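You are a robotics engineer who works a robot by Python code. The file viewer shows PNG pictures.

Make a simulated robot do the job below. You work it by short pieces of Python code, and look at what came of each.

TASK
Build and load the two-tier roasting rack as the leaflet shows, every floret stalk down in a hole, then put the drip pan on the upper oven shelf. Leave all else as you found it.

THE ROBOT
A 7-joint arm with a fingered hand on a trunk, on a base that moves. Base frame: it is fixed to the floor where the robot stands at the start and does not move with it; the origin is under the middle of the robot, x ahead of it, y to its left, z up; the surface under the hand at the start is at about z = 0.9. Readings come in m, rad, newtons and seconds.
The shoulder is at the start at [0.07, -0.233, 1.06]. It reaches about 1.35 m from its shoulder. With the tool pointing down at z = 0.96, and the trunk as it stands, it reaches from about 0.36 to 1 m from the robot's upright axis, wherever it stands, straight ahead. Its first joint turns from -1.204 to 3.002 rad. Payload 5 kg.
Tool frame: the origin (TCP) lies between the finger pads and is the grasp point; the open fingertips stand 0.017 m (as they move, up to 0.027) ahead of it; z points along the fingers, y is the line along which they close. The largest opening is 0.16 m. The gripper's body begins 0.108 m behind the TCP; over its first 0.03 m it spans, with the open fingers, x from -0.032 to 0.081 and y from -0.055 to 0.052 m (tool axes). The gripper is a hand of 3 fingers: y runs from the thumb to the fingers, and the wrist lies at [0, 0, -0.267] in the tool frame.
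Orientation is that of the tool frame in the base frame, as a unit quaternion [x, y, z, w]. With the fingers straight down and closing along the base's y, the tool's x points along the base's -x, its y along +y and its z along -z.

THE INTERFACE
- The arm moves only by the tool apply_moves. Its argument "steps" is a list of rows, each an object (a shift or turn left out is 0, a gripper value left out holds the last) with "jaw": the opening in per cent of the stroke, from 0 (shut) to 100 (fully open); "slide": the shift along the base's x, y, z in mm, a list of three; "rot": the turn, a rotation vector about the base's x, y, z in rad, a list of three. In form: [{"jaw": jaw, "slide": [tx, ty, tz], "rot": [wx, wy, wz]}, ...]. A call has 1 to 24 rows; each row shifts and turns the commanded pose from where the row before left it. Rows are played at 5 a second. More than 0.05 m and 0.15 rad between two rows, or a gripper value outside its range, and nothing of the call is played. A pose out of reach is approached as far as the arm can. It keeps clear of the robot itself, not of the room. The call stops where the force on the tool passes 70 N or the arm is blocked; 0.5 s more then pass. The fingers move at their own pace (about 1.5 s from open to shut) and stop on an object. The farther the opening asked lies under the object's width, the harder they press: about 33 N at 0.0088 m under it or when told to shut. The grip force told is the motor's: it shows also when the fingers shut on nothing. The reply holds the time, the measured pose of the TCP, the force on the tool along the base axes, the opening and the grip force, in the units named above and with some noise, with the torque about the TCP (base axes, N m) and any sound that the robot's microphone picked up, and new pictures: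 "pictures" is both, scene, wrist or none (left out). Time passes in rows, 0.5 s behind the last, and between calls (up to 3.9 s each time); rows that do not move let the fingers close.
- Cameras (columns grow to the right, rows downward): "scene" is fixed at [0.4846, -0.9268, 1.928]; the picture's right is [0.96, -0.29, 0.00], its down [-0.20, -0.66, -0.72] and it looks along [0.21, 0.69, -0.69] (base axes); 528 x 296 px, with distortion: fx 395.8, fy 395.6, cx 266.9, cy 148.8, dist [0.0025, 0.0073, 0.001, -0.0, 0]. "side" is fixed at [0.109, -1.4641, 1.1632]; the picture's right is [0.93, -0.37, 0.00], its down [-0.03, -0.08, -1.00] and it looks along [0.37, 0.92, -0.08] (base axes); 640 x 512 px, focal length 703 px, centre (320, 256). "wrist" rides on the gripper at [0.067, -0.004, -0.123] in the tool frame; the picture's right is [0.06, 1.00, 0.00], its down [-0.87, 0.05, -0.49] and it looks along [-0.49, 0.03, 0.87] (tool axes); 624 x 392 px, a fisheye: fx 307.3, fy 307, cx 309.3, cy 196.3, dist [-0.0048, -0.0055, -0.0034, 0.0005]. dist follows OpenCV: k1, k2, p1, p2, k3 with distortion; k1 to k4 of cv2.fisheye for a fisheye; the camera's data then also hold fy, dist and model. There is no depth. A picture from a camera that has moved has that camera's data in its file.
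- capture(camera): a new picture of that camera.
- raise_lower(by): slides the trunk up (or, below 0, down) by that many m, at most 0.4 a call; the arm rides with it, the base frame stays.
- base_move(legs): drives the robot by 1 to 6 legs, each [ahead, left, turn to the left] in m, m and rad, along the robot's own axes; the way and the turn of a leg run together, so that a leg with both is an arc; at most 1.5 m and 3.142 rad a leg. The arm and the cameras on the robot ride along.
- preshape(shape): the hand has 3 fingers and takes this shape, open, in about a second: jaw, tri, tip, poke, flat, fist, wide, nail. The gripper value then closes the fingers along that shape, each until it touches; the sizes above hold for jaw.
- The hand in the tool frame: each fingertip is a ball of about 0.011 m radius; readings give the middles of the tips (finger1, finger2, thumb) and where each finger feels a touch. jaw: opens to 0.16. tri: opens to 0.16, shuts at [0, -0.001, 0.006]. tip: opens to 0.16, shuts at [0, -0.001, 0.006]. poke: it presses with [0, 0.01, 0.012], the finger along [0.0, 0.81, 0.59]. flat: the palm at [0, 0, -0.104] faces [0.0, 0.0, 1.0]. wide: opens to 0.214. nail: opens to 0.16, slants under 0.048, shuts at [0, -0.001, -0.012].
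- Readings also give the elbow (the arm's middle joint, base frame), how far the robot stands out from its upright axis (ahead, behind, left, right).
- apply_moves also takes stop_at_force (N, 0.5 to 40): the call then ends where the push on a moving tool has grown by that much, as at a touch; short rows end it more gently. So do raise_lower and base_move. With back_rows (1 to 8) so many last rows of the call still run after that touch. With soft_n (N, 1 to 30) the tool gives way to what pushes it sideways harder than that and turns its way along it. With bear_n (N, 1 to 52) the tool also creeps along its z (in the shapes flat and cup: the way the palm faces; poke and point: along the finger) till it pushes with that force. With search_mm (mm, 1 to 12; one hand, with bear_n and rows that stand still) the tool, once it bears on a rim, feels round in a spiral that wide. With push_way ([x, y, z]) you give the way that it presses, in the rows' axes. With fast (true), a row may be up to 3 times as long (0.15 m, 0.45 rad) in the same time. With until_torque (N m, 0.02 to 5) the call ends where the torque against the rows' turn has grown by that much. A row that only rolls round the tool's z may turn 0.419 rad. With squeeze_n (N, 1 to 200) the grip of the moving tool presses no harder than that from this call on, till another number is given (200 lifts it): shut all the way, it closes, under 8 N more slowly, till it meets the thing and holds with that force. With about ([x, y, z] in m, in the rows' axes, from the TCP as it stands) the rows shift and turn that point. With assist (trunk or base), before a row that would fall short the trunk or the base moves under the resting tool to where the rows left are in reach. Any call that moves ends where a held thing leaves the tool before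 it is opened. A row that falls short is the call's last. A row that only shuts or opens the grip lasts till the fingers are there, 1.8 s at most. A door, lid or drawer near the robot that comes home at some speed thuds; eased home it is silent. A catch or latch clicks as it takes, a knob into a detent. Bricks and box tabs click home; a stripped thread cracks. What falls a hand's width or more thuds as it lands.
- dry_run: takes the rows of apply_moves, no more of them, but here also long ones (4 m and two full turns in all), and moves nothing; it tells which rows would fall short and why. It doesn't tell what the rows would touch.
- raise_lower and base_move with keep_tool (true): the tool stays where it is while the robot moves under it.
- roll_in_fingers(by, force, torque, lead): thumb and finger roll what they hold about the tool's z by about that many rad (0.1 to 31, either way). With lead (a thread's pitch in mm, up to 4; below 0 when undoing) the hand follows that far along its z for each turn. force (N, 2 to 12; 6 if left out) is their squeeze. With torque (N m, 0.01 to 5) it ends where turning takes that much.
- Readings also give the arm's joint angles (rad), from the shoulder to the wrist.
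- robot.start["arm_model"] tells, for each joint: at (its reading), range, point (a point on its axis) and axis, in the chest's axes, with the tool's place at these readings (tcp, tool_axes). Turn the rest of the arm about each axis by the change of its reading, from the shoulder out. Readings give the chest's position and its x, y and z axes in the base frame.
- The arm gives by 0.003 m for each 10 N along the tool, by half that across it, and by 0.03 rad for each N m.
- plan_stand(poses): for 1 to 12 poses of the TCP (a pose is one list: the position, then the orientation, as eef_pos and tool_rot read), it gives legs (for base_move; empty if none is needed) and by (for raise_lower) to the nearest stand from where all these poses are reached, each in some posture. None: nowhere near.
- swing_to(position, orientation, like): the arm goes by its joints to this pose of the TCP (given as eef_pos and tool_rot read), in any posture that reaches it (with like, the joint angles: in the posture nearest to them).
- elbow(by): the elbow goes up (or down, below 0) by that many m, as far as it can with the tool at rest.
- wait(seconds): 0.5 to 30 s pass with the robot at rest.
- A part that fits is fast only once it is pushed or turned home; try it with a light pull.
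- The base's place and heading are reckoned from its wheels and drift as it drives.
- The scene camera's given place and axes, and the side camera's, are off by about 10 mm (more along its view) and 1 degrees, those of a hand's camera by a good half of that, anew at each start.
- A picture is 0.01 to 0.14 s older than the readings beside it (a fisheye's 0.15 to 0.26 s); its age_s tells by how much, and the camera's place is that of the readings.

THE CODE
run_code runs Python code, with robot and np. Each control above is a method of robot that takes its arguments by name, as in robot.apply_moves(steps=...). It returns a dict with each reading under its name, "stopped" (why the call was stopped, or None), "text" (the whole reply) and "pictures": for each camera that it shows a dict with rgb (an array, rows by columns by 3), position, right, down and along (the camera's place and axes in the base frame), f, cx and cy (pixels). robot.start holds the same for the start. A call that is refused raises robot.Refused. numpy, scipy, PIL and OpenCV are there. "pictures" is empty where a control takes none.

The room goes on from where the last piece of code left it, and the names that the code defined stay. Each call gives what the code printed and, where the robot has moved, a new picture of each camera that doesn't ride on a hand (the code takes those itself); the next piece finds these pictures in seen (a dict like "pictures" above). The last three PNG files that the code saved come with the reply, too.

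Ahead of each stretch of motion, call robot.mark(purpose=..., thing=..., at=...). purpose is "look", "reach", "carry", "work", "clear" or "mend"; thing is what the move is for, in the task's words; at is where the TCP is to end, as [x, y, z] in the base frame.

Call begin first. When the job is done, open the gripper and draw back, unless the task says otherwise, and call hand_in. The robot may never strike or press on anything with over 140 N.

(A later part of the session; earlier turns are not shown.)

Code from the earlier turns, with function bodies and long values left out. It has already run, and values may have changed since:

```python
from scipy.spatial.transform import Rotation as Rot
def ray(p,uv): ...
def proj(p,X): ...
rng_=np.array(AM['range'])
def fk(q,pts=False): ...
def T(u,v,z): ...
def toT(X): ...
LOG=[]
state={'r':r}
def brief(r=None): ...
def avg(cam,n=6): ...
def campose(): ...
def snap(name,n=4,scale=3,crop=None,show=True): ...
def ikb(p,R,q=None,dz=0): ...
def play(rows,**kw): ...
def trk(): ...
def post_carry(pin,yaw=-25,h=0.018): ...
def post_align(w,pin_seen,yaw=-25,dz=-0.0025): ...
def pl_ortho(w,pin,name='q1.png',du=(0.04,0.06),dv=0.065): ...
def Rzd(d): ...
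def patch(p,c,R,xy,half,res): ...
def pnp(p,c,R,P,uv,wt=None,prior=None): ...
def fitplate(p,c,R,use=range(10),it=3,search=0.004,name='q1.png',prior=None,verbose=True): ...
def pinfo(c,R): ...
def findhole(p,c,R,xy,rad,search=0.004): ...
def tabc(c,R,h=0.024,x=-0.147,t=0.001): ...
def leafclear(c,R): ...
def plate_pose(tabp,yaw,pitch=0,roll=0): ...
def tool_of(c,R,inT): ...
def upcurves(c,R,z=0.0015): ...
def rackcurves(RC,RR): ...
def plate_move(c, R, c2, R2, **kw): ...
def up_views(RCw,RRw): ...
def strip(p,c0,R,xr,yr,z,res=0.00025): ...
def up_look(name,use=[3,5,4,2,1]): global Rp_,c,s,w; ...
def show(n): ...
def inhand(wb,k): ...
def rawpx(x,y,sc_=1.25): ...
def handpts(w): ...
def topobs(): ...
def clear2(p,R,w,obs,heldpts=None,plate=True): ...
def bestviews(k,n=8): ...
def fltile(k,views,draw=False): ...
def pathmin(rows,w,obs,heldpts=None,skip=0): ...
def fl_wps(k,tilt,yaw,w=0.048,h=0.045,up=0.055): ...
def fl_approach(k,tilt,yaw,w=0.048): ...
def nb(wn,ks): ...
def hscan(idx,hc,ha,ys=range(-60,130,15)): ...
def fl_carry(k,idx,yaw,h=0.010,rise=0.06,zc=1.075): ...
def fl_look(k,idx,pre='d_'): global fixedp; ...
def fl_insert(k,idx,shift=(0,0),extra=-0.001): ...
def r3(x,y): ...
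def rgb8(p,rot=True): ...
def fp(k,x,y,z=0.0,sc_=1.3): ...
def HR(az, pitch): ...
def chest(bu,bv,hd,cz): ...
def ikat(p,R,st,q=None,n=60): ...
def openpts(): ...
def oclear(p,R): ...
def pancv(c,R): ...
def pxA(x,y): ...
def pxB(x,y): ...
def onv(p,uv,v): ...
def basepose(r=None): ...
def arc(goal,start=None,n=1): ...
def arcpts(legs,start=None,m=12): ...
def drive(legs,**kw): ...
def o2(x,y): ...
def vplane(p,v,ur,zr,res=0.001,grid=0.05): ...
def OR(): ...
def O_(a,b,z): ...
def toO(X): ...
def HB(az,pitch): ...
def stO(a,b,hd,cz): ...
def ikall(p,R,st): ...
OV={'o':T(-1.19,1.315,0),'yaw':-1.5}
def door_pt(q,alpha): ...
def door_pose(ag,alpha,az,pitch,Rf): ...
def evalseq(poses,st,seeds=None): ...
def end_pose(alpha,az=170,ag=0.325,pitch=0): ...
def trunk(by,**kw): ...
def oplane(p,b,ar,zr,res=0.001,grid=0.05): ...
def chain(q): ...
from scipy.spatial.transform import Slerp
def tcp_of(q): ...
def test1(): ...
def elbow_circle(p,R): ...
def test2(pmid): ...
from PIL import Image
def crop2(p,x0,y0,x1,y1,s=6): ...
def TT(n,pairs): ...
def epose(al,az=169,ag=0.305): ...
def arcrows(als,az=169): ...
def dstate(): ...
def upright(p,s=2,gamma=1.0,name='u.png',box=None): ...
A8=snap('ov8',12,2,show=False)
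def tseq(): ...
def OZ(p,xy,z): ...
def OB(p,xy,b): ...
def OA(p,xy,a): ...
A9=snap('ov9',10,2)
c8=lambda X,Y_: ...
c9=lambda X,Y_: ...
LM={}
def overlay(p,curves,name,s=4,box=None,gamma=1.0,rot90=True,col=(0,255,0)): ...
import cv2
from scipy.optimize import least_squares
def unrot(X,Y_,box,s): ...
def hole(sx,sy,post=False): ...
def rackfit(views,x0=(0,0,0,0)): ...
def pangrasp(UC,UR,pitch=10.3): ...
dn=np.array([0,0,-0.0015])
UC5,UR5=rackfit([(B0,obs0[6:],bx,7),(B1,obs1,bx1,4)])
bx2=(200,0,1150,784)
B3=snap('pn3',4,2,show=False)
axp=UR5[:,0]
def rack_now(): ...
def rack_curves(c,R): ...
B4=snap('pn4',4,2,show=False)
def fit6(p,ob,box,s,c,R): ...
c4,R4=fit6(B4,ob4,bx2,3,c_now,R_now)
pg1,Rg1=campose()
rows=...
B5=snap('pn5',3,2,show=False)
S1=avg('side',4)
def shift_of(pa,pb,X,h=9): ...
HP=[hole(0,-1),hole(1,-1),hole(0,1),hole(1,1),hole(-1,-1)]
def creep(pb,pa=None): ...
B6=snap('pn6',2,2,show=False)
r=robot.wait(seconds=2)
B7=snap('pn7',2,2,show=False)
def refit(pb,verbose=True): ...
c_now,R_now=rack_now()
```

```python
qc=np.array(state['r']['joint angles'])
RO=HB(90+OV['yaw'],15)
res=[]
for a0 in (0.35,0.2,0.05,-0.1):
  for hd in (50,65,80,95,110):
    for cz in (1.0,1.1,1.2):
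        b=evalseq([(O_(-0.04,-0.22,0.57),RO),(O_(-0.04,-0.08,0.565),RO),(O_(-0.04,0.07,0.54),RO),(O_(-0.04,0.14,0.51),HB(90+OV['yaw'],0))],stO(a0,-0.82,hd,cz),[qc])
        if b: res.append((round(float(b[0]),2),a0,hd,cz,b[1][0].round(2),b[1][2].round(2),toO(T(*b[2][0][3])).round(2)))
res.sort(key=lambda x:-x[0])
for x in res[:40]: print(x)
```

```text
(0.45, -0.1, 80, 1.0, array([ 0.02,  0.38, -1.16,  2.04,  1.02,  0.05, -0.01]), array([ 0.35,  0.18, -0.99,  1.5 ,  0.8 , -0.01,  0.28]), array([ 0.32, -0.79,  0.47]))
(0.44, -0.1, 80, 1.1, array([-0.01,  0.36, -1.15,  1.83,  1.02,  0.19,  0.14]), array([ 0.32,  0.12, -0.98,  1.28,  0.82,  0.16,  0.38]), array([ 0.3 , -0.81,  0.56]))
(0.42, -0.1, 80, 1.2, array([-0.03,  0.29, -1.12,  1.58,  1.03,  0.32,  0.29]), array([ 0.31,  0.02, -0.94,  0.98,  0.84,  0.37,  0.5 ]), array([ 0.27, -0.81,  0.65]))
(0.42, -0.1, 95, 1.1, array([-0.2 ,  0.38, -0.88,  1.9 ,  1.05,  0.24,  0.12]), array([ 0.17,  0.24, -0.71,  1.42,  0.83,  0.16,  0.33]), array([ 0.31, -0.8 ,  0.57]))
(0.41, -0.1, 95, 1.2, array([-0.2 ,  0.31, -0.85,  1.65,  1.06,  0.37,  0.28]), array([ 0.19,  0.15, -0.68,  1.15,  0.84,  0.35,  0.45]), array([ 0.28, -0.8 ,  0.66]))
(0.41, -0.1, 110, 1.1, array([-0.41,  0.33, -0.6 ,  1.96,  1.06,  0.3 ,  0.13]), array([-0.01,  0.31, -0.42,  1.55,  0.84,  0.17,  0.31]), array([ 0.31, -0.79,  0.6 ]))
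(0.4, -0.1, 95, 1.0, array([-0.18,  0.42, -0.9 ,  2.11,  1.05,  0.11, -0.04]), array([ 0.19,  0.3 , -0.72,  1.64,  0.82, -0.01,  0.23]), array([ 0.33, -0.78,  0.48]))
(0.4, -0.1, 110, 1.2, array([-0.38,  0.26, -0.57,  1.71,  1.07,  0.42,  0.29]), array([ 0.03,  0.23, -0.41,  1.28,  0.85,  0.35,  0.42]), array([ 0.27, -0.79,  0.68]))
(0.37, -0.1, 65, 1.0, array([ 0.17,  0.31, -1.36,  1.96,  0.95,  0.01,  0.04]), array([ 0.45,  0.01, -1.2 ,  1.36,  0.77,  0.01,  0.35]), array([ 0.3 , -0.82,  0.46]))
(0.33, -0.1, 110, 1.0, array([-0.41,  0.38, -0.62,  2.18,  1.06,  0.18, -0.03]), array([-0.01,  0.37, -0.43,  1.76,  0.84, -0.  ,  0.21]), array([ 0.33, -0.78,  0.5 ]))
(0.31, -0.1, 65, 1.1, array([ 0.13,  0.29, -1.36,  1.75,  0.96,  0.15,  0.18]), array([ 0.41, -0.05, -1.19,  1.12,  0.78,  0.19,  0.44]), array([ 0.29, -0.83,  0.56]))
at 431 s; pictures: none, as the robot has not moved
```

```python
def detail(st,poses,q):
    out=[]
    for p,R in poses:
        q,e,m,ps=ikat(p,R,st,q,50)
        seg=np.vstack([np.linspace(ps[3],ps[6],6),toT(p)])
        dmin=np.hypot(seg[:,0]-st[0],seg[:,1]-st[1]).min()
        out.append((q.round(2),round(float(e),3),round(float(m),2),toO(T(*ps[3])).round(2),round(float(dmin),2)))
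    return out
poses=[(O_(-0.04,-0.22,0.57),RO),(O_(-0.04,0.07,0.54),RO)]
for a0,hd,cz in [(0.05,80,1.05),(0.05,95,1.05),(0.2,95,1.05),(0.2,110,1.05),(0.35,110,1.05),(0.2,95,0.9),(-0.1,85,1.05)]:
    print(a0,hd,cz)
    for o in detail(stO(a0,-0.82,hd,cz),poses,qc): print('   ',o)
```

```text
0.05 80 1.05
    (array([-0.05,  0.11, -1.15,  1.8 ,  0.96,  0.2 , -0.09]), 0.0, 0.51, array([ 0.32, -0.81,  0.49]), 0.21)
    (array([ 0.34, -0.07, -1.04,  1.24,  0.88,  0.12,  0.25]), 0.0, 0.33, array([ 0.26, -0.57,  0.53]), 0.32)
0.05 95 1.05
    (array([-0.17,  0.13, -0.92,  1.88,  0.98,  0.25, -0.12]), 0.0, 0.49, array([ 0.32, -0.8 ,  0.49]), 0.21)
    (array([ 0.23,  0.05, -0.76,  1.4 ,  0.86,  0.14,  0.16]), 0.0, 0.45, array([ 0.26, -0.57,  0.51]), 0.33)
0.2 95 1.05
    (array([-0.1 , -0.1 , -1.01,  1.65,  1.03,  0.32, -0.17]), 0.0, 0.3, array([ 0.34, -0.77,  0.5 ]), 0.14)
    (array([ 0.35, -0.15, -0.89,  1.13,  1.01,  0.17,  0.19]), 0.0, 0.25, array([ 0.29, -0.53,  0.54]), 0.31)
0.2 110 1.05
    (array([-0.17, -0.08, -0.78,  1.75,  1.05,  0.36, -0.19]), 0.0, 0.32, array([ 0.35, -0.76,  0.5 ]), 0.15)
    (array([ 0.24, -0.03, -0.61,  1.32,  0.97,  0.19,  0.1 ]), 0.0, 0.37, array([ 0.3 , -0.53,  0.52]), 0.3)
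0.35 110 1.05
    (array([-0.01, -0.28, -0.86,  1.44,  1.17,  0.4 , -0.15]), 0.0, 0.12, array([ 0.37, -0.71,  0.52]), 0.11)
    (array([ 0.43, -0.23, -0.71,  0.93,  1.12,  0.23,  0.21]), 0.0, 0.17, array([ 0.31, -0.49,  0.57]), 0.33)
0.2 95 0.9
    (array([-0.05, -0.12, -1.07,  1.92,  1.04,  0.15, -0.44]), 0.0, 0.28, array([ 0.33, -0.75,  0.35]), 0.15)
    (array([ 0.4 , -0.1 , -0.92,  1.44,  1.01, -0.06, -0.02]), 0.0, 0.3, array([ 0.32, -0.5 ,  0.4 ]), 0.34)
-0.1 85 1.05
    (array([-0.11,  0.36, -1.  ,  1.97,  0.96,  0.16,  0.04]), 0.0, 0.5, array([ 0.3 , -0.82,  0.52]), 0.31)
    (array([ 0.27,  0.18, -0.86,  1.45,  0.78,  0.09,  0.29]), 0.0, 0.58, array([ 0.23, -0.6 ,  0.52]), 0.39)
at 431 s; pictures: none, as the robot has not moved
```

```python
def ikfix(p,R,st,q,j,val,n=25):
    c_s,A=chest(st)
    pt=A@(p-c_s); Rt=A@R; q=q.copy(); q[j]=val; idx=[i for i in range(7) if i!=j]
    for it in range(n):
        pp,RR_,ps,ax_=fk(q,True)
        e=np.r_[pt-pp,0.3*Rot.from_matrix(Rt@RR_.T).as_rotvec()]
        if np.linalg.norm(e)<1e-5: break
        J=np.vstack([np.cross(ax_,pp-ps).T,0.3*ax_.T])[:,idx]
        dq=J.T@np.linalg.solve(J@J.T+1e-5*np.eye(6),e); dq*=min(1,0.3/np.abs(dq).max()); q[idx]+=dq
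    P=np.array([toT(c_s+A.T@x) for x in ps])
    seg=np.vstack([np.linspace(P[3],P[6],6),toT(p)])
    return q,np.linalg.norm(e),np.minimum(q-rng_[:,0],rng_[:,1]-q).min(),np.hypot(seg[:,0]-st[0],seg[:,1]-st[1]).min(),toO(T(*P[3]))
def scan(st,p,R,q):
    q=ikat(p,R,st,q,50)[0]; out=[]
    for sg in (-1,1):
        qq=q.copy()
        for k in range(0,14):
            qq,e,m,d,E=ikfix(p,R,st,qq,2,q[2]+sg*0.12*k)
            if e>1e-3: break
            out.append((min(m,(d-0.2)*4),m,d,qq.copy(),E))
    b=max(out,key=lambda x:x[0]); return b
for a0,hd,cz in [(-0.1,85,1.05),(0.0,85,1.05),(0.05,95,1.05),(0.05,75,1.05),(0.2,95,1.05),(0.2,110,1.05),(0.35,110,1.05),(0.2,95,0.9),(0.05,90,0.9)]:
    print(a0,hd,cz)
    for p_,R_ in poses:
        b=scan(stO(a0,-0.82,hd,cz),p_,R_,qc); print('    m %.2f d %.2f'%(b[1],b[2]),b[3].round(2),b[4].round(2))
```

```text
-0.1 85 1.05
Traceback (most recent call last):
  File "code212", line 25, in <module>
    b=scan(stO(a0,-0.82,hd,cz),p_,R_,qc); print('    m %.2f d %.2f'%(b[1],b[2]),b[3].round(2),b[4].round(2))
  File "code212", line 18, in scan
    qq,e,m,d,E=ikfix(p,R,st,qq,2,q[2]+sg*0.12*k)
               ~~~~~^^^^^^^^^^^^^^^^^^^^^^^^^^^^
  File "code212", line 2, in ikfix
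    c_s,A=chest(st)
          ~~~~~^^^^
TypeError: chest() missing 3 required positional arguments: 'bv', 'hd', and 'cz'
at 431 s; pictures: none, as the robot has not moved
```

```python
def ikfix(p,R,st,q,j,val,n=25):
    c_s,A=chest(*st)
    pt=A@(p-c_s); Rt=A@R; q=q.copy(); q[j]=val; idx=[i for i in range(7) if i!=j]
    for it in range(n):
        pp,RR_,ps,ax_=fk(q,True)
        e=np.r_[pt-pp,0.3*Rot.from_matrix(Rt@RR_.T).as_rotvec()]
        if np.linalg.norm(e)<1e-5: break
        J=np.vstack([np.cross(ax_,pp-ps).T,0.3*ax_.T])[:,idx]
        dq=J.T@np.linalg.solve(J@J.T+1e-5*np.eye(6),e); dq*=min(1,0.3/np.abs(dq).max()); q[idx]+=dq
    P=np.array([toT(c_s+A.T@x) for x in ps])
    seg=np.vstack([np.linspace(P[3],P[6],6),toT(p)])
    return q,np.linalg.norm(e),np.minimum(q-rng_[:,0],rng_[:,1]-q).min(),np.hypot(seg[:,0]-st[0],seg[:,1]-st[1]).min(),toO(T(*P[3]))
for a0,hd,cz in [(-0.1,85,1.05),(0.0,85,1.05),(0.05,95,1.05),(0.05,75,1.05),(0.2,95,1.05),(0.2,110,1.05),(0.35,110,1.05),(0.2,95,0.9),(0.05,90,0.9)]:
    print(a0,hd,cz)
    for p_,R_ in poses:
        b=scan(stO(a0,-0.82,hd,cz),p_,R_,qc); print('    m %.2f d %.2f'%(b[1],b[2]),b[3].round(2),b[4].round(2))
```

```text
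-0.1 85 1.05
    m 0.50 d 0.31 [-0.11  0.36 -1.    1.97  0.96  0.16  0.04] [ 0.3  -0.82  0.52]
    m 0.60 d 0.42 [ 0.31  0.22 -0.95  1.44  0.86  0.05  0.34] [ 0.24 -0.58  0.53]
0.0 85 1.05
    m 0.37 d 0.27 [-0.01  0.24 -1.17  1.87  1.09  0.15 -0.02] [ 0.34 -0.77  0.5 ]
    m 0.48 d 0.39 [ 0.38  0.1  -1.09  1.33  0.98  0.02  0.33] [ 0.28 -0.55  0.54]
0.05 95 1.05
    m 0.22 d 0.27 [ 0.    0.23 -1.16  1.85  1.25  0.15 -0.04] [ 0.36 -0.7   0.5 ]
    m 0.47 d 0.34 [ 0.25  0.07 -0.82  1.39  0.91  0.11  0.19] [ 0.27 -0.56  0.51]
0.05 75 1.05
    m 0.25 d 0.26 [ 0.17  0.14 -1.47  1.74  1.21  0.07  0.02] [ 0.36 -0.73  0.5 ]
    m 0.32 d 0.38 [ 0.5  -0.08 -1.37  1.14  1.07 -0.05  0.45] [ 0.29 -0.52  0.57]
0.2 95 1.05
    m 0.14 d 0.22 [ 0.08 -0.02 -1.25  1.61  1.32  0.16 -0.06] [ 0.37 -0.67  0.49]
    m 0.29 d 0.36 [ 0.45 -0.09 -1.11  1.08  1.17 -0.    0.33] [ 0.32 -0.48  0.56]
0.2 110 1.05
    m 0.12 d 0.23 [ 0.    0.04 -1.02  1.71  1.35  0.21 -0.1 ] [ 0.38 -0.66  0.49]
    m 0.40 d 0.33 [ 0.28  0.01 -0.71  1.3   1.06  0.12  0.16] [ 0.31 -0.51  0.52]
0.35 110 1.05
    m 0.02 d 0.20 [ 0.16 -0.18 -1.1   1.38  1.45  0.2  -0.04] [ 0.38 -0.62  0.51]
    m 0.22 d 0.37 [ 0.5  -0.18 -0.9   0.88  1.25  0.06  0.32] [ 0.33 -0.45  0.58]
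0.2 95 0.9
    m 0.09 d 0.25 [ 0.18 -0.03 -1.31  1.89  1.37  0.02 -0.35] [ 0.36 -0.62  0.35]
    m 0.33 d 0.36 [ 0.43 -0.07 -0.98  1.43  1.07 -0.1   0.01] [ 0.33 -0.48  0.4 ]
0.05 90 0.9
    m 0.34 d 0.26 [ 0.02  0.15 -1.15  2.12  1.13  0.01 -0.34] [ 0.33 -0.72  0.34]
    m 0.47 d 0.41 [ 0.41  0.12 -1.01  1.62  0.99 -0.18  0.08] [ 0.32 -0.51  0.4 ]
at 431 s; pictures: none, as the robot has not moved
```

```python
def smooth_rows(wps,n,start=None):
    """rows along a smooth curve through wps [(p,R)], cosine speed profile"""
    pa,Ra=start or state['cmd']
    P=np.array([pa]+[w_[0] for w_ in wps]); Rs=Rot.from_matrix([Ra]+[w_[1] for w_ in wps])
    L=np.r_[0,np.cumsum([np.linalg.norm(P[i+1]-P[i])+0.15*(Rs[i+1]*Rs[i].inv()).magnitude() for i in range(len(P)-1)])]; L/=L[-1]
    from scipy.interpolate import PchipInterpolator
    fP=PchipInterpolator(L,P); fR=Slerp(L,Rs)
    t=np.linspace(0,1,n+1); s_=np.clip((1-np.cos(np.pi*t))/2,0,1)
    X=fP(s_); Q=fR(s_)
    return [{'slide':[float(x) for x in (X[i+1]-X[i])*1000],'rot':[float(x) for x in (Q[i+1]*Q[i].inv()).as_rotvec()]} for i in range(n)]
pcm,Rcm=state['cmd']
Rc1=Rot.from_rotvec(UR5[:,0]*np.radians(6.2)).as_matrix()@Rcm
pc1=T(0.19,-0.06,pcm[2]+0.035)
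rows=smooth_rows([(pcm+(pc1-pcm)*np.array([0.2,0.2,0.55]),Rot.from_rotvec(UR5[:,0]*np.radians(4)).as_matrix()@Rcm),(pc1,Rc1)],20)
print(max(np.linalg.norm(x['slide']) for x in rows), robot.dry_run(steps=rows)['text'])
o=ikb(pc1,Rc1); print(o[0].round(2),o[1:])
```

```text
28.399092896656796 every row is in reach
fingertips at the last pose, as now bent (base frame): [[0.183, 0.032, 1.07], [0.195, 0.005, 1.07], [0.222, 0.033, 0.968]]
[ 0.19  0.83 -1.29  2.13  0.93  0.2   0.43] (np.float64(2.301223559915585e-16), np.float64(0.3829392029879459))
at 433 s; pictures: scene, side
```

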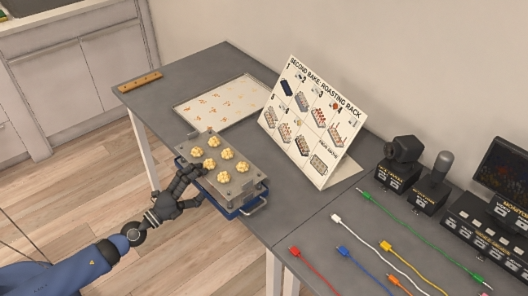

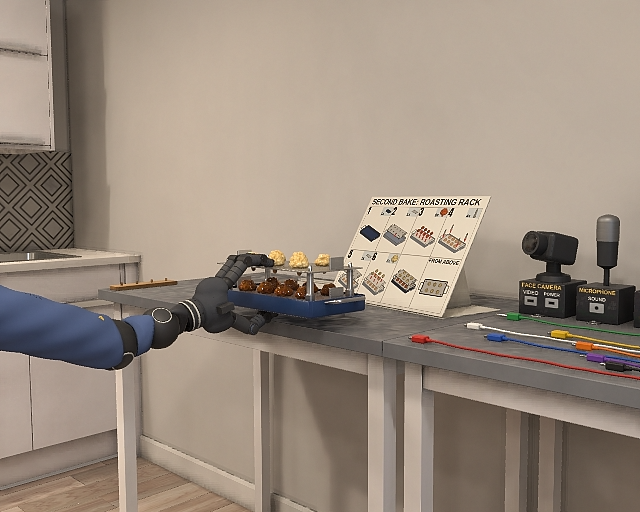

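```python
rows=smooth_rows([(pcm+(pc1-pcm)*np.array([0.2,0.2,0.55]),Rot.from_rotvec(UR5[:,0]*np.radians(4)).as_matrix()@Rcm),(pc1,Rc1)],24)
r=play(rows); brief(r); print(r['fingertips'])
B8=snap('pn8',2,2,show=False)
def creep2(pb):
    out=creep(pb); return out
REL=refit(B8)
c_now,R_now=rack_now(); print(toT(c_now),np.degrees(Rot.from_matrix(UR5.T@R_now).as_rotvec()).round(2), toO(np.array(r['elbow'])), r['stands out'])
```

```text
t 440.5 uvz [ 0.189 -0.059  1.02 ] F [0.0, 0.0, -23.9] M [-0.6, 1.42, -0.01] open 0.0795 grip 33.4 q [0.271, 0.862, -1.393, 2.154, 0.976, 0.133, 0.426] 
    ['touch: [[0.0153, 0.0368, 0.0049], [-0.0157, 0.0359, 0.0053], [0.0001, -0.0559, 0.0055]]', "joints allow a turn about the tool's z of: [2.618, -3.491]"]
[[0.0144, 0.0438, 0.0075], [-0.0154, 0.0446, 0.0068], [-0.0001, -0.0644, 0.0032]]
since first lift mm [-0.6 -0.3 -3.3] deg [-2.38 -0.11  0.51] match [0.99, 0.99, 0.99, 0.98, 0.93]
tips in rack frame [array([-14.9, -63.7,   8.6]), array([ 14.9, -64.8,   9.2]), array([  0. , -41. , -97.3])]
[ 0.247 -0.061  1.06 ] [ 4.17 -0.12  0.69] [ 0.792 -1.637  1.041] [0.631, 0.28, 0.28, 0.726]
at 441 s; pictures: scene, side
```

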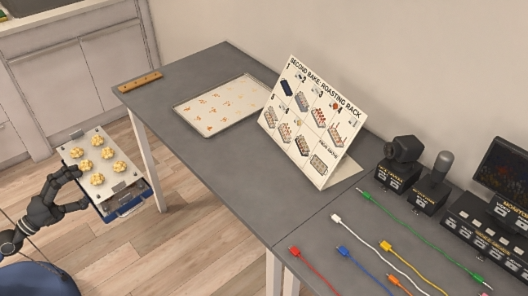

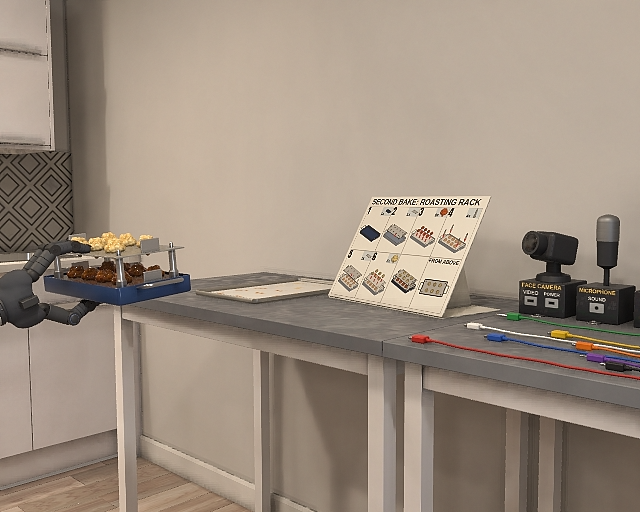

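```python
ims=[]
for pb,(cc_,RR_) in [(B3,(UC5,UR5)),(B8,(c_now,R_now))]:
    ims.append(overlay(pb,rack_curves(cc_,RR_),None,5,(500,0,960,784),gamma=0.7))
W=Image.new('RGB',(ims[0].width,ims[0].height*2)); W.paste(ims[0],(0,0)); W.paste(ims[1],(0,ims[0].height)); W.resize((W.width*3//4,W.height*3//4)).save('o.png')
S1=avg('side',3)
Image.fromarray(np.clip(S1['rgb'],0,255).astype(np.uint8)).crop((0,215,220,335)).resize((1540,840),Image.BICUBIC).save('s.png')
```

```text
at 444 s; pictures: o.png, s.png
```

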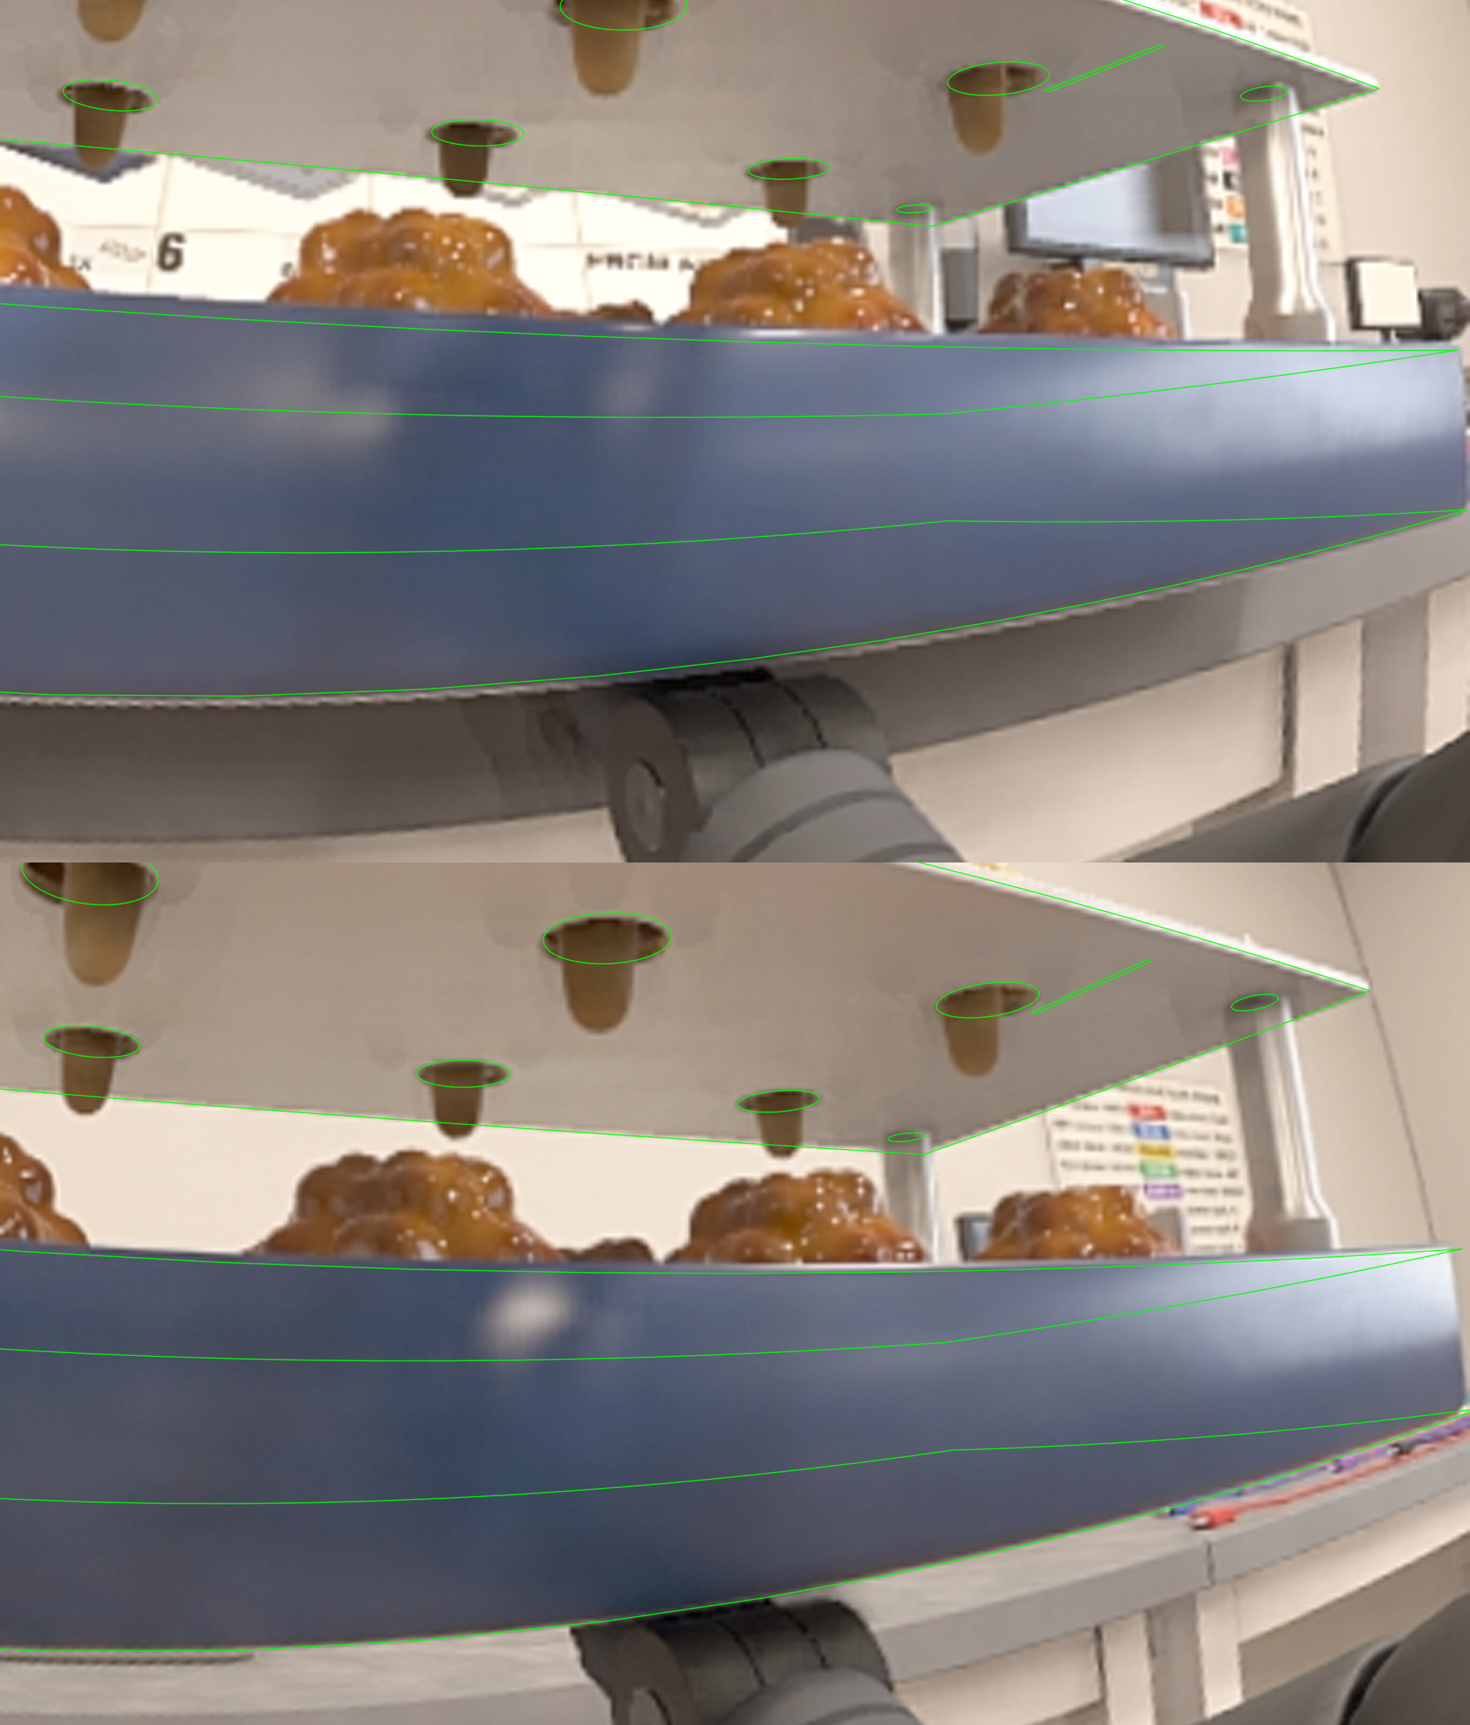

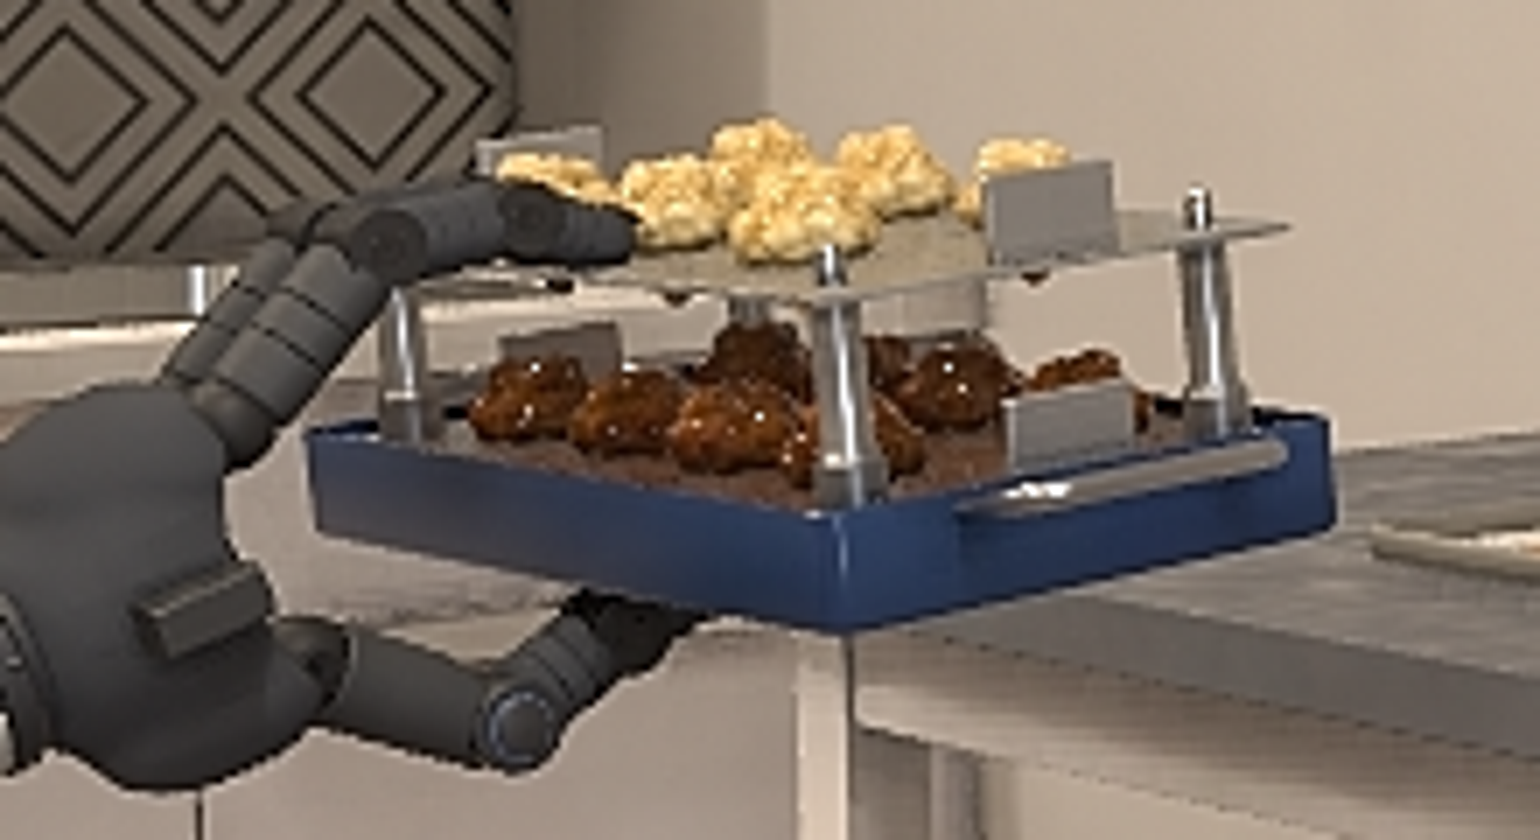

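```python
goal=stO(0.80,-0.835,112,1.42)[:3]
legs=arc(goal); print(legs)
assert len(legs)==1 and legs[0][2]>0
t0_=state['r']['time_s']
r=drive(legs,stop_at_force=25); brief(r); print(r['fingertips'],r['time_s']-t0_)
B9=snap('pn9',3,2)
REL=refit(B9)
bp=basepose(); print(toO(T(bp[0],bp[1],0)),bp[2]-OV['yaw'])
```

```text
[[0.005717244337886915, 0.2598122910230433, 2.4422318561763903]]
base [ -0.415   0.458 108.596] stopped None t 473.0
t 473.0 uvz [-0.528  1.043  1.021] F [-0.4, 0.5, -24.1] M [-0.44, -1.45, -0.01] open 0.0796 grip 32.6 q [0.269, 0.86, -1.393, 2.15, 0.977, 0.138, 0.429] 
    ['touch: [[0.0154, 0.0365, 0.0053], [-0.0154, 0.0358, 0.0053], [0.0, -0.056, 0.0051]]', 'cut short: leg 1']
[[0.0144, 0.0438, 0.0075], [-0.0154, 0.0446, 0.0068], [-0.0001, -0.0644, 0.0032]] 32.5
since first lift mm [-0.3  0.5 -4.1] deg [-2.94 -0.12  0.47] match [0.98, 0.98, 0.99, 0.98, 0.94]
tips in rack frame [array([-15.2, -64.5,   8.7]), array([ 14.6, -65.7,   9.3]), array([ -0.3, -40.8, -96.9])]
[ 0.797 -0.836  0.   ] 110.09595489570711
at 474 s; pictures: scene, side, pn9.png
```

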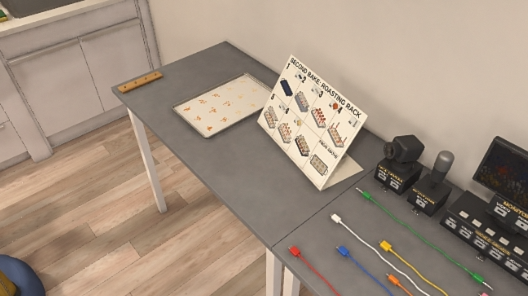

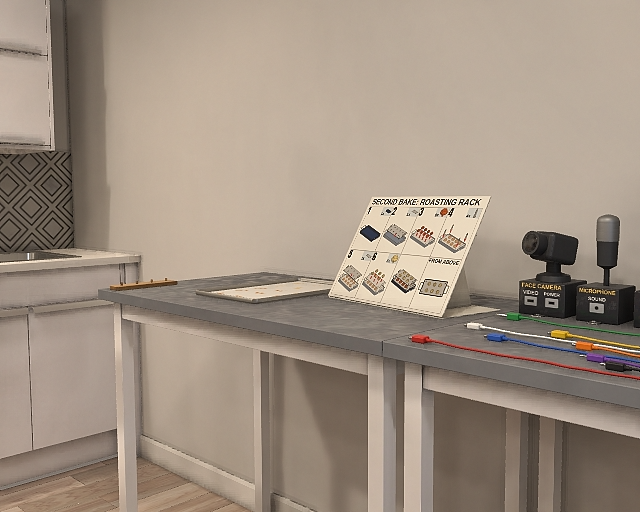

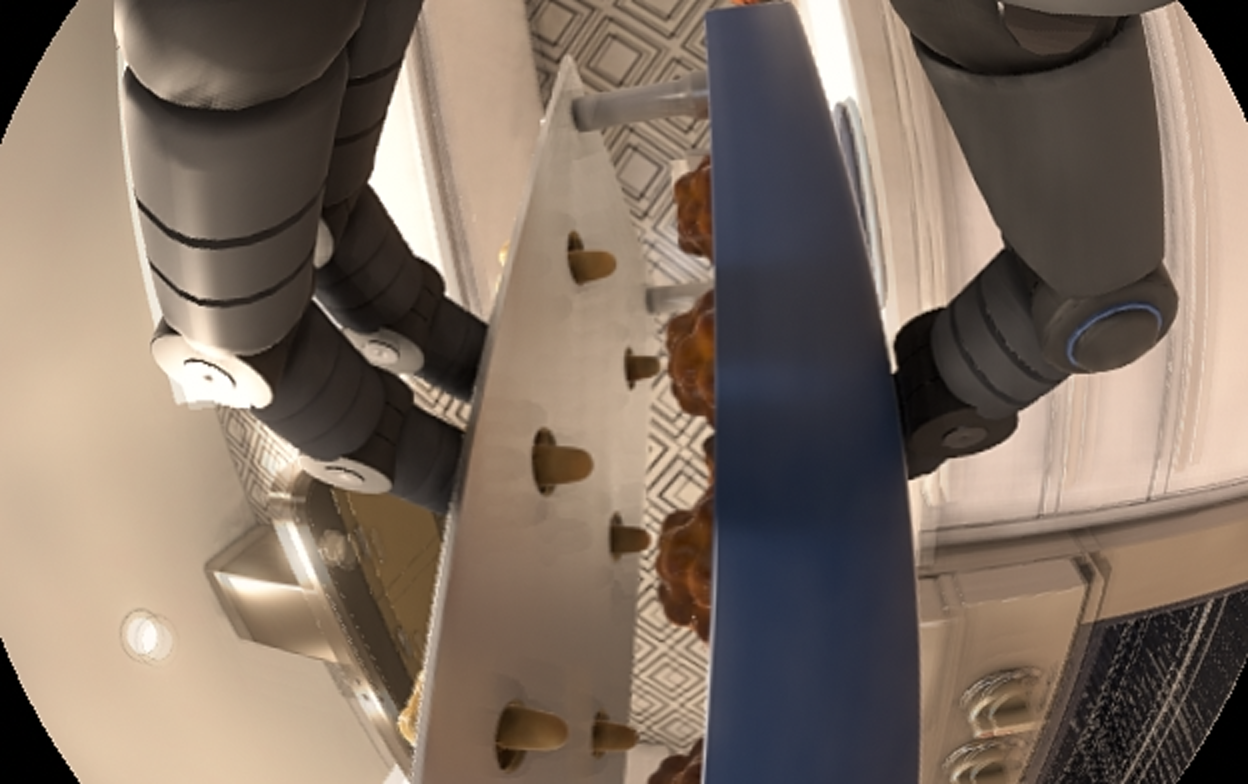

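```python
r=robot.wait(seconds=0.5); state['r']=r; LOG.append(r); brief(r)
B9=snap('pn9',3,2,show=False)
def ovencurves():
    L=lambda *P:np.array([O_(*(np.array(P[i])+(np.array(P[i+1])-np.array(P[i]))*t)) for i in range(len(P)-1) for t in np.linspace(0,1,25)])
    return [L((0.311,0.061,0.24),(0.311,0.061,0.67),(-0.403,0.06,0.667),(-0.407,0.06,0.24)),L((0.33,0.10,0.492),(-0.415,0.10,0.488)),L((0.33,0.105,0.352),(-0.41,0.105,0.35)),
            L((0.04,0.016,0.845),(0.043,0.015,0.752),(-0.141,0.018,0.75),(-0.141,0.018,0.845),(0.04,0.016,0.845))]
LM['panelBR']=TT('panelBR',[(A8,(512,70)),(A9,(893,101))])
LM['panelTR']=TT('panelTR',[(A8,(389,77)),(A9,(768,84))])
LM['steelR']=TT('steelR',[(A8,(547,131)),(A9,(889,160))])
LM['steelRR']=TT('steelRR',[(A8,(541,58)),(A9,(904,103))])
def cross_(X,d=0.006): return [np.array([O_(*(X+[-d,0,0])),O_(*(X+[d,0,0]))]),np.array([O_(*(X+[0,0,-d])),O_(*(X+[0,0,d]))])]
overlay(B9,ovencurves()+sum([cross_(LM[k]) for k in ('panelBR','panelTR','steelR','steelRR')],[]),'o.png',8,(880,420,1248,784),gamma=0.8,rot90=False);
upright(A9,8,0.8,'u.png',(660,0,1028,364))
```

```text
t 476.5 uvz [-0.526  1.043  1.014] F [0.2, 0.0, -24.3] M [-0.44, -1.46, 0.0] open 0.0794 grip 32.9 q [0.269, 0.874, -1.395, 2.169, 0.96, 0.093, 0.424] 
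    ['mean force: [-0.31, 0.06, -24.67]', 'touch: [[0.015, 0.0365, 0.0055], [-0.0153, 0.0361, 0.0044], [-0.0002, -0.0576, 0.0057]]']
panelBR [0.407 0.022 0.735] [array([-0. ,  0.4]), array([ 0. , -0.4])]
panelTR [0.408 0.016 0.864] [array([-0. , -0.2]), array([-0. ,  0.2])]
steelR [0.325 0.053 0.71 ] [array([-0. ,  0.6]), array([ 0.1, -0.6])]
steelRR [0.404 0.05  0.713] [array([ 0.1, -2.5]), array([-0.4,  2.4])]
at 477 s; pictures: scene, side, o.png, u.png
```

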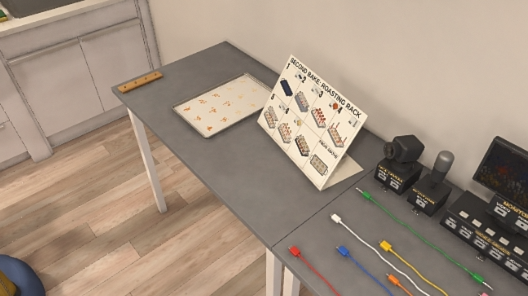

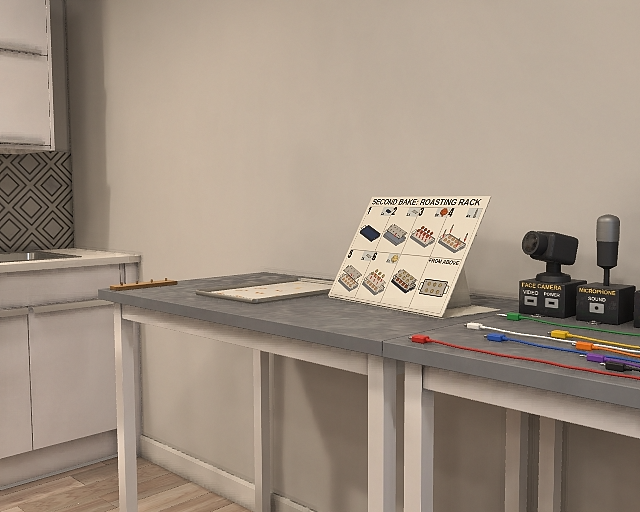

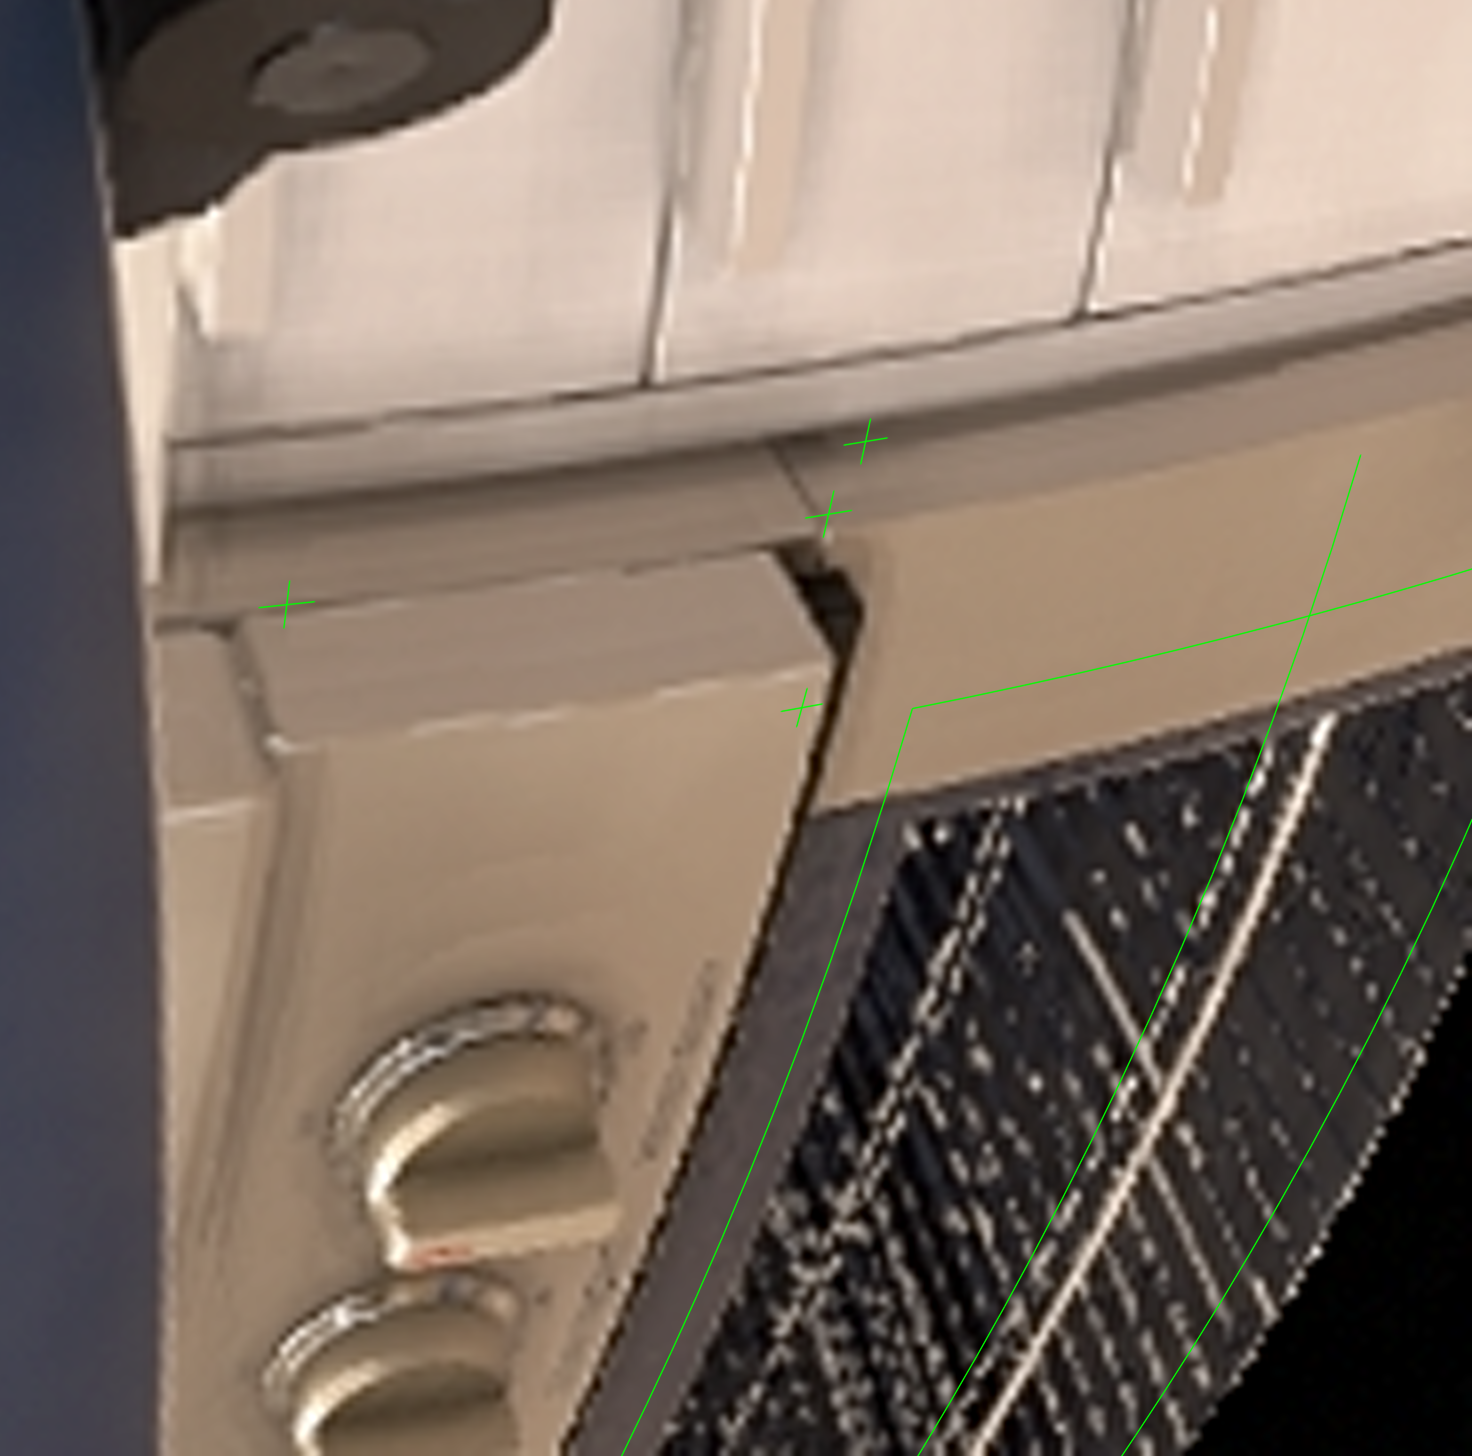

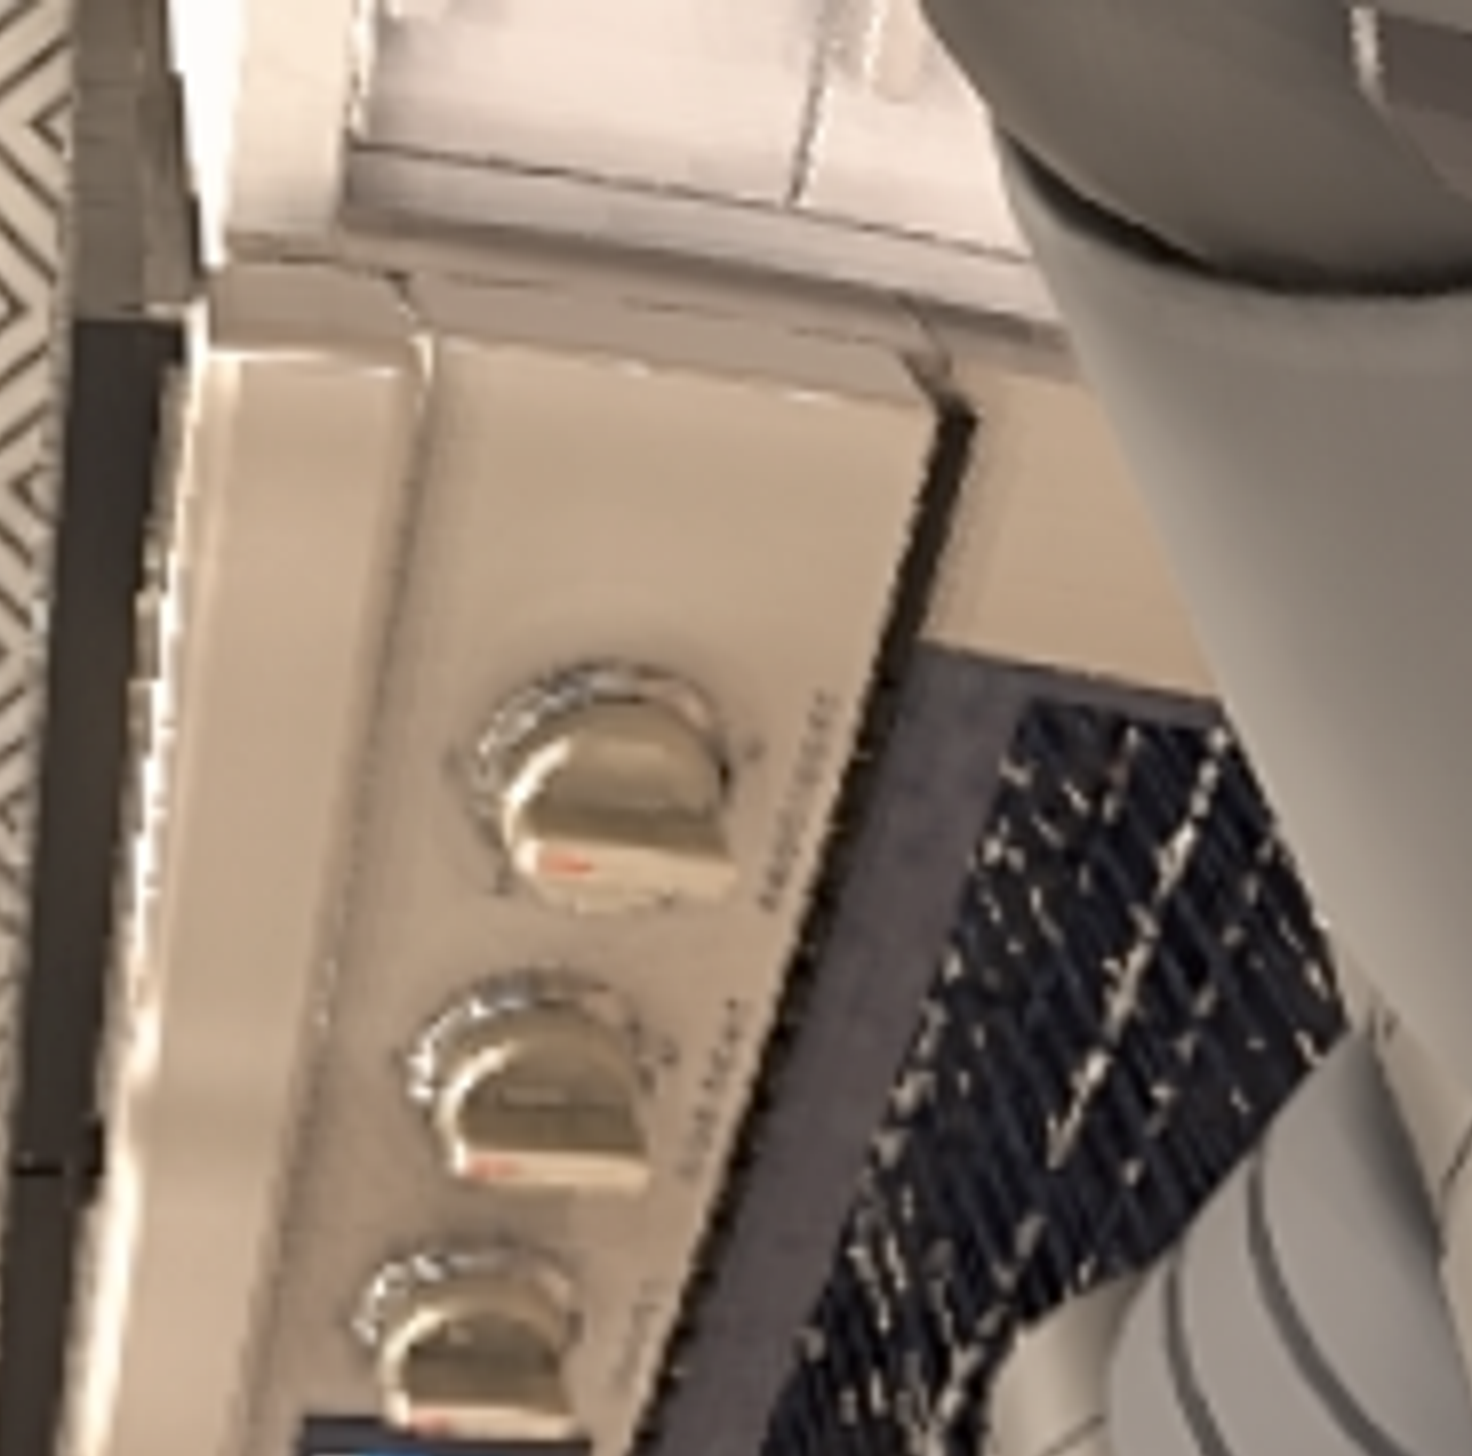

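```python
OV_old=dict(OV)
cb=lambda X,Y_:o2(880+(X+0.5)/4-0.5,420+(Y_+0.5)/4-0.5)
def ovfit(pts,lines,prior=(0.03,0.03,2.0),fz=False):
    o0=np.array(OV['o']); y0=OV['yaw']; A0_=OR()
    piv=campose()[0].copy(); piv[2]=0
    def W_(x,X):
        Rz=Rot.from_rotvec([0,0,np.radians(x[2])]).as_matrix()
        return piv+Rz@(O_(*X)-piv)+A0_@np.array([x[0],x[1],x[3]])
    def res_(x):
        out=[]
        for p,X,uv in pts: out+=list(proj(p,W_(x,X))[0]-uv)
        for p,X,uvs in lines:
            Pa=W_(x,np.array(X)); Pb=W_(x,np.array(X)+[1,0,0]); n=np.cross(Pa-p['position'],Pb-Pa); n/=np.linalg.norm(n)
            for uv in uvs: out.append(307*n@ray(p,uv)[0])
        return np.r_[out,x[0]/prior[0],x[1]/prior[1],x[2]/prior[2],x[3]/(0.01 if fz else 0.002)]
    o=least_squares(res_,np.zeros(4),x_scale=[0.01,0.01,1,0.01])
    cov=np.linalg.inv(o.jac.T@o.jac)
    print(o.x.round(4),'sd',np.sqrt(np.diag(cov)).round(4),o.fun.round(1))
    return {'o':W_(o.x,np.zeros(3)),'yaw':y0+o.x[2]}
pts=[(B9,LM['panelTR'],cb(285,748)),(B9,LM['panelBR'],cb(828,662)),(B9,LM['lintelR'],cb(905,820))]
lines=[(B9,(0,0.0605,0.669),[cb(662,1450),cb(800,1120)]),(B9,(0,0.02,0.735),[cb(560,1445),cb(730,1010)])]
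OVn=ovfit(pts,lines)
show('O_'); print(OV_old,OVn)
upright(B9,4,0.8,'u.png',(800,0,1248,784))
```

```text
[-0.023 -0.011  0.762 -0.   ] sd [0.004 0.006 0.645 0.002] [-0.2 -0.2  0.1  1.  -0.5 -1.1  0.6 -0.6  0.5  0.3 -0.8 -0.4  0.4 -0.1]
== O_ (a, b, z)
    OV 'o' [] OR call0 np array|self a, b z l3 float call2 @ + return_va
{'o': array([-1.618,  0.726,  0.   ]), 'yaw': -1.5} {'o': array([-1.635,  0.698, -0.   ]), 'yaw': np.float64(-0.7378725923103823)}
at 479 s; pictures: u.png
```

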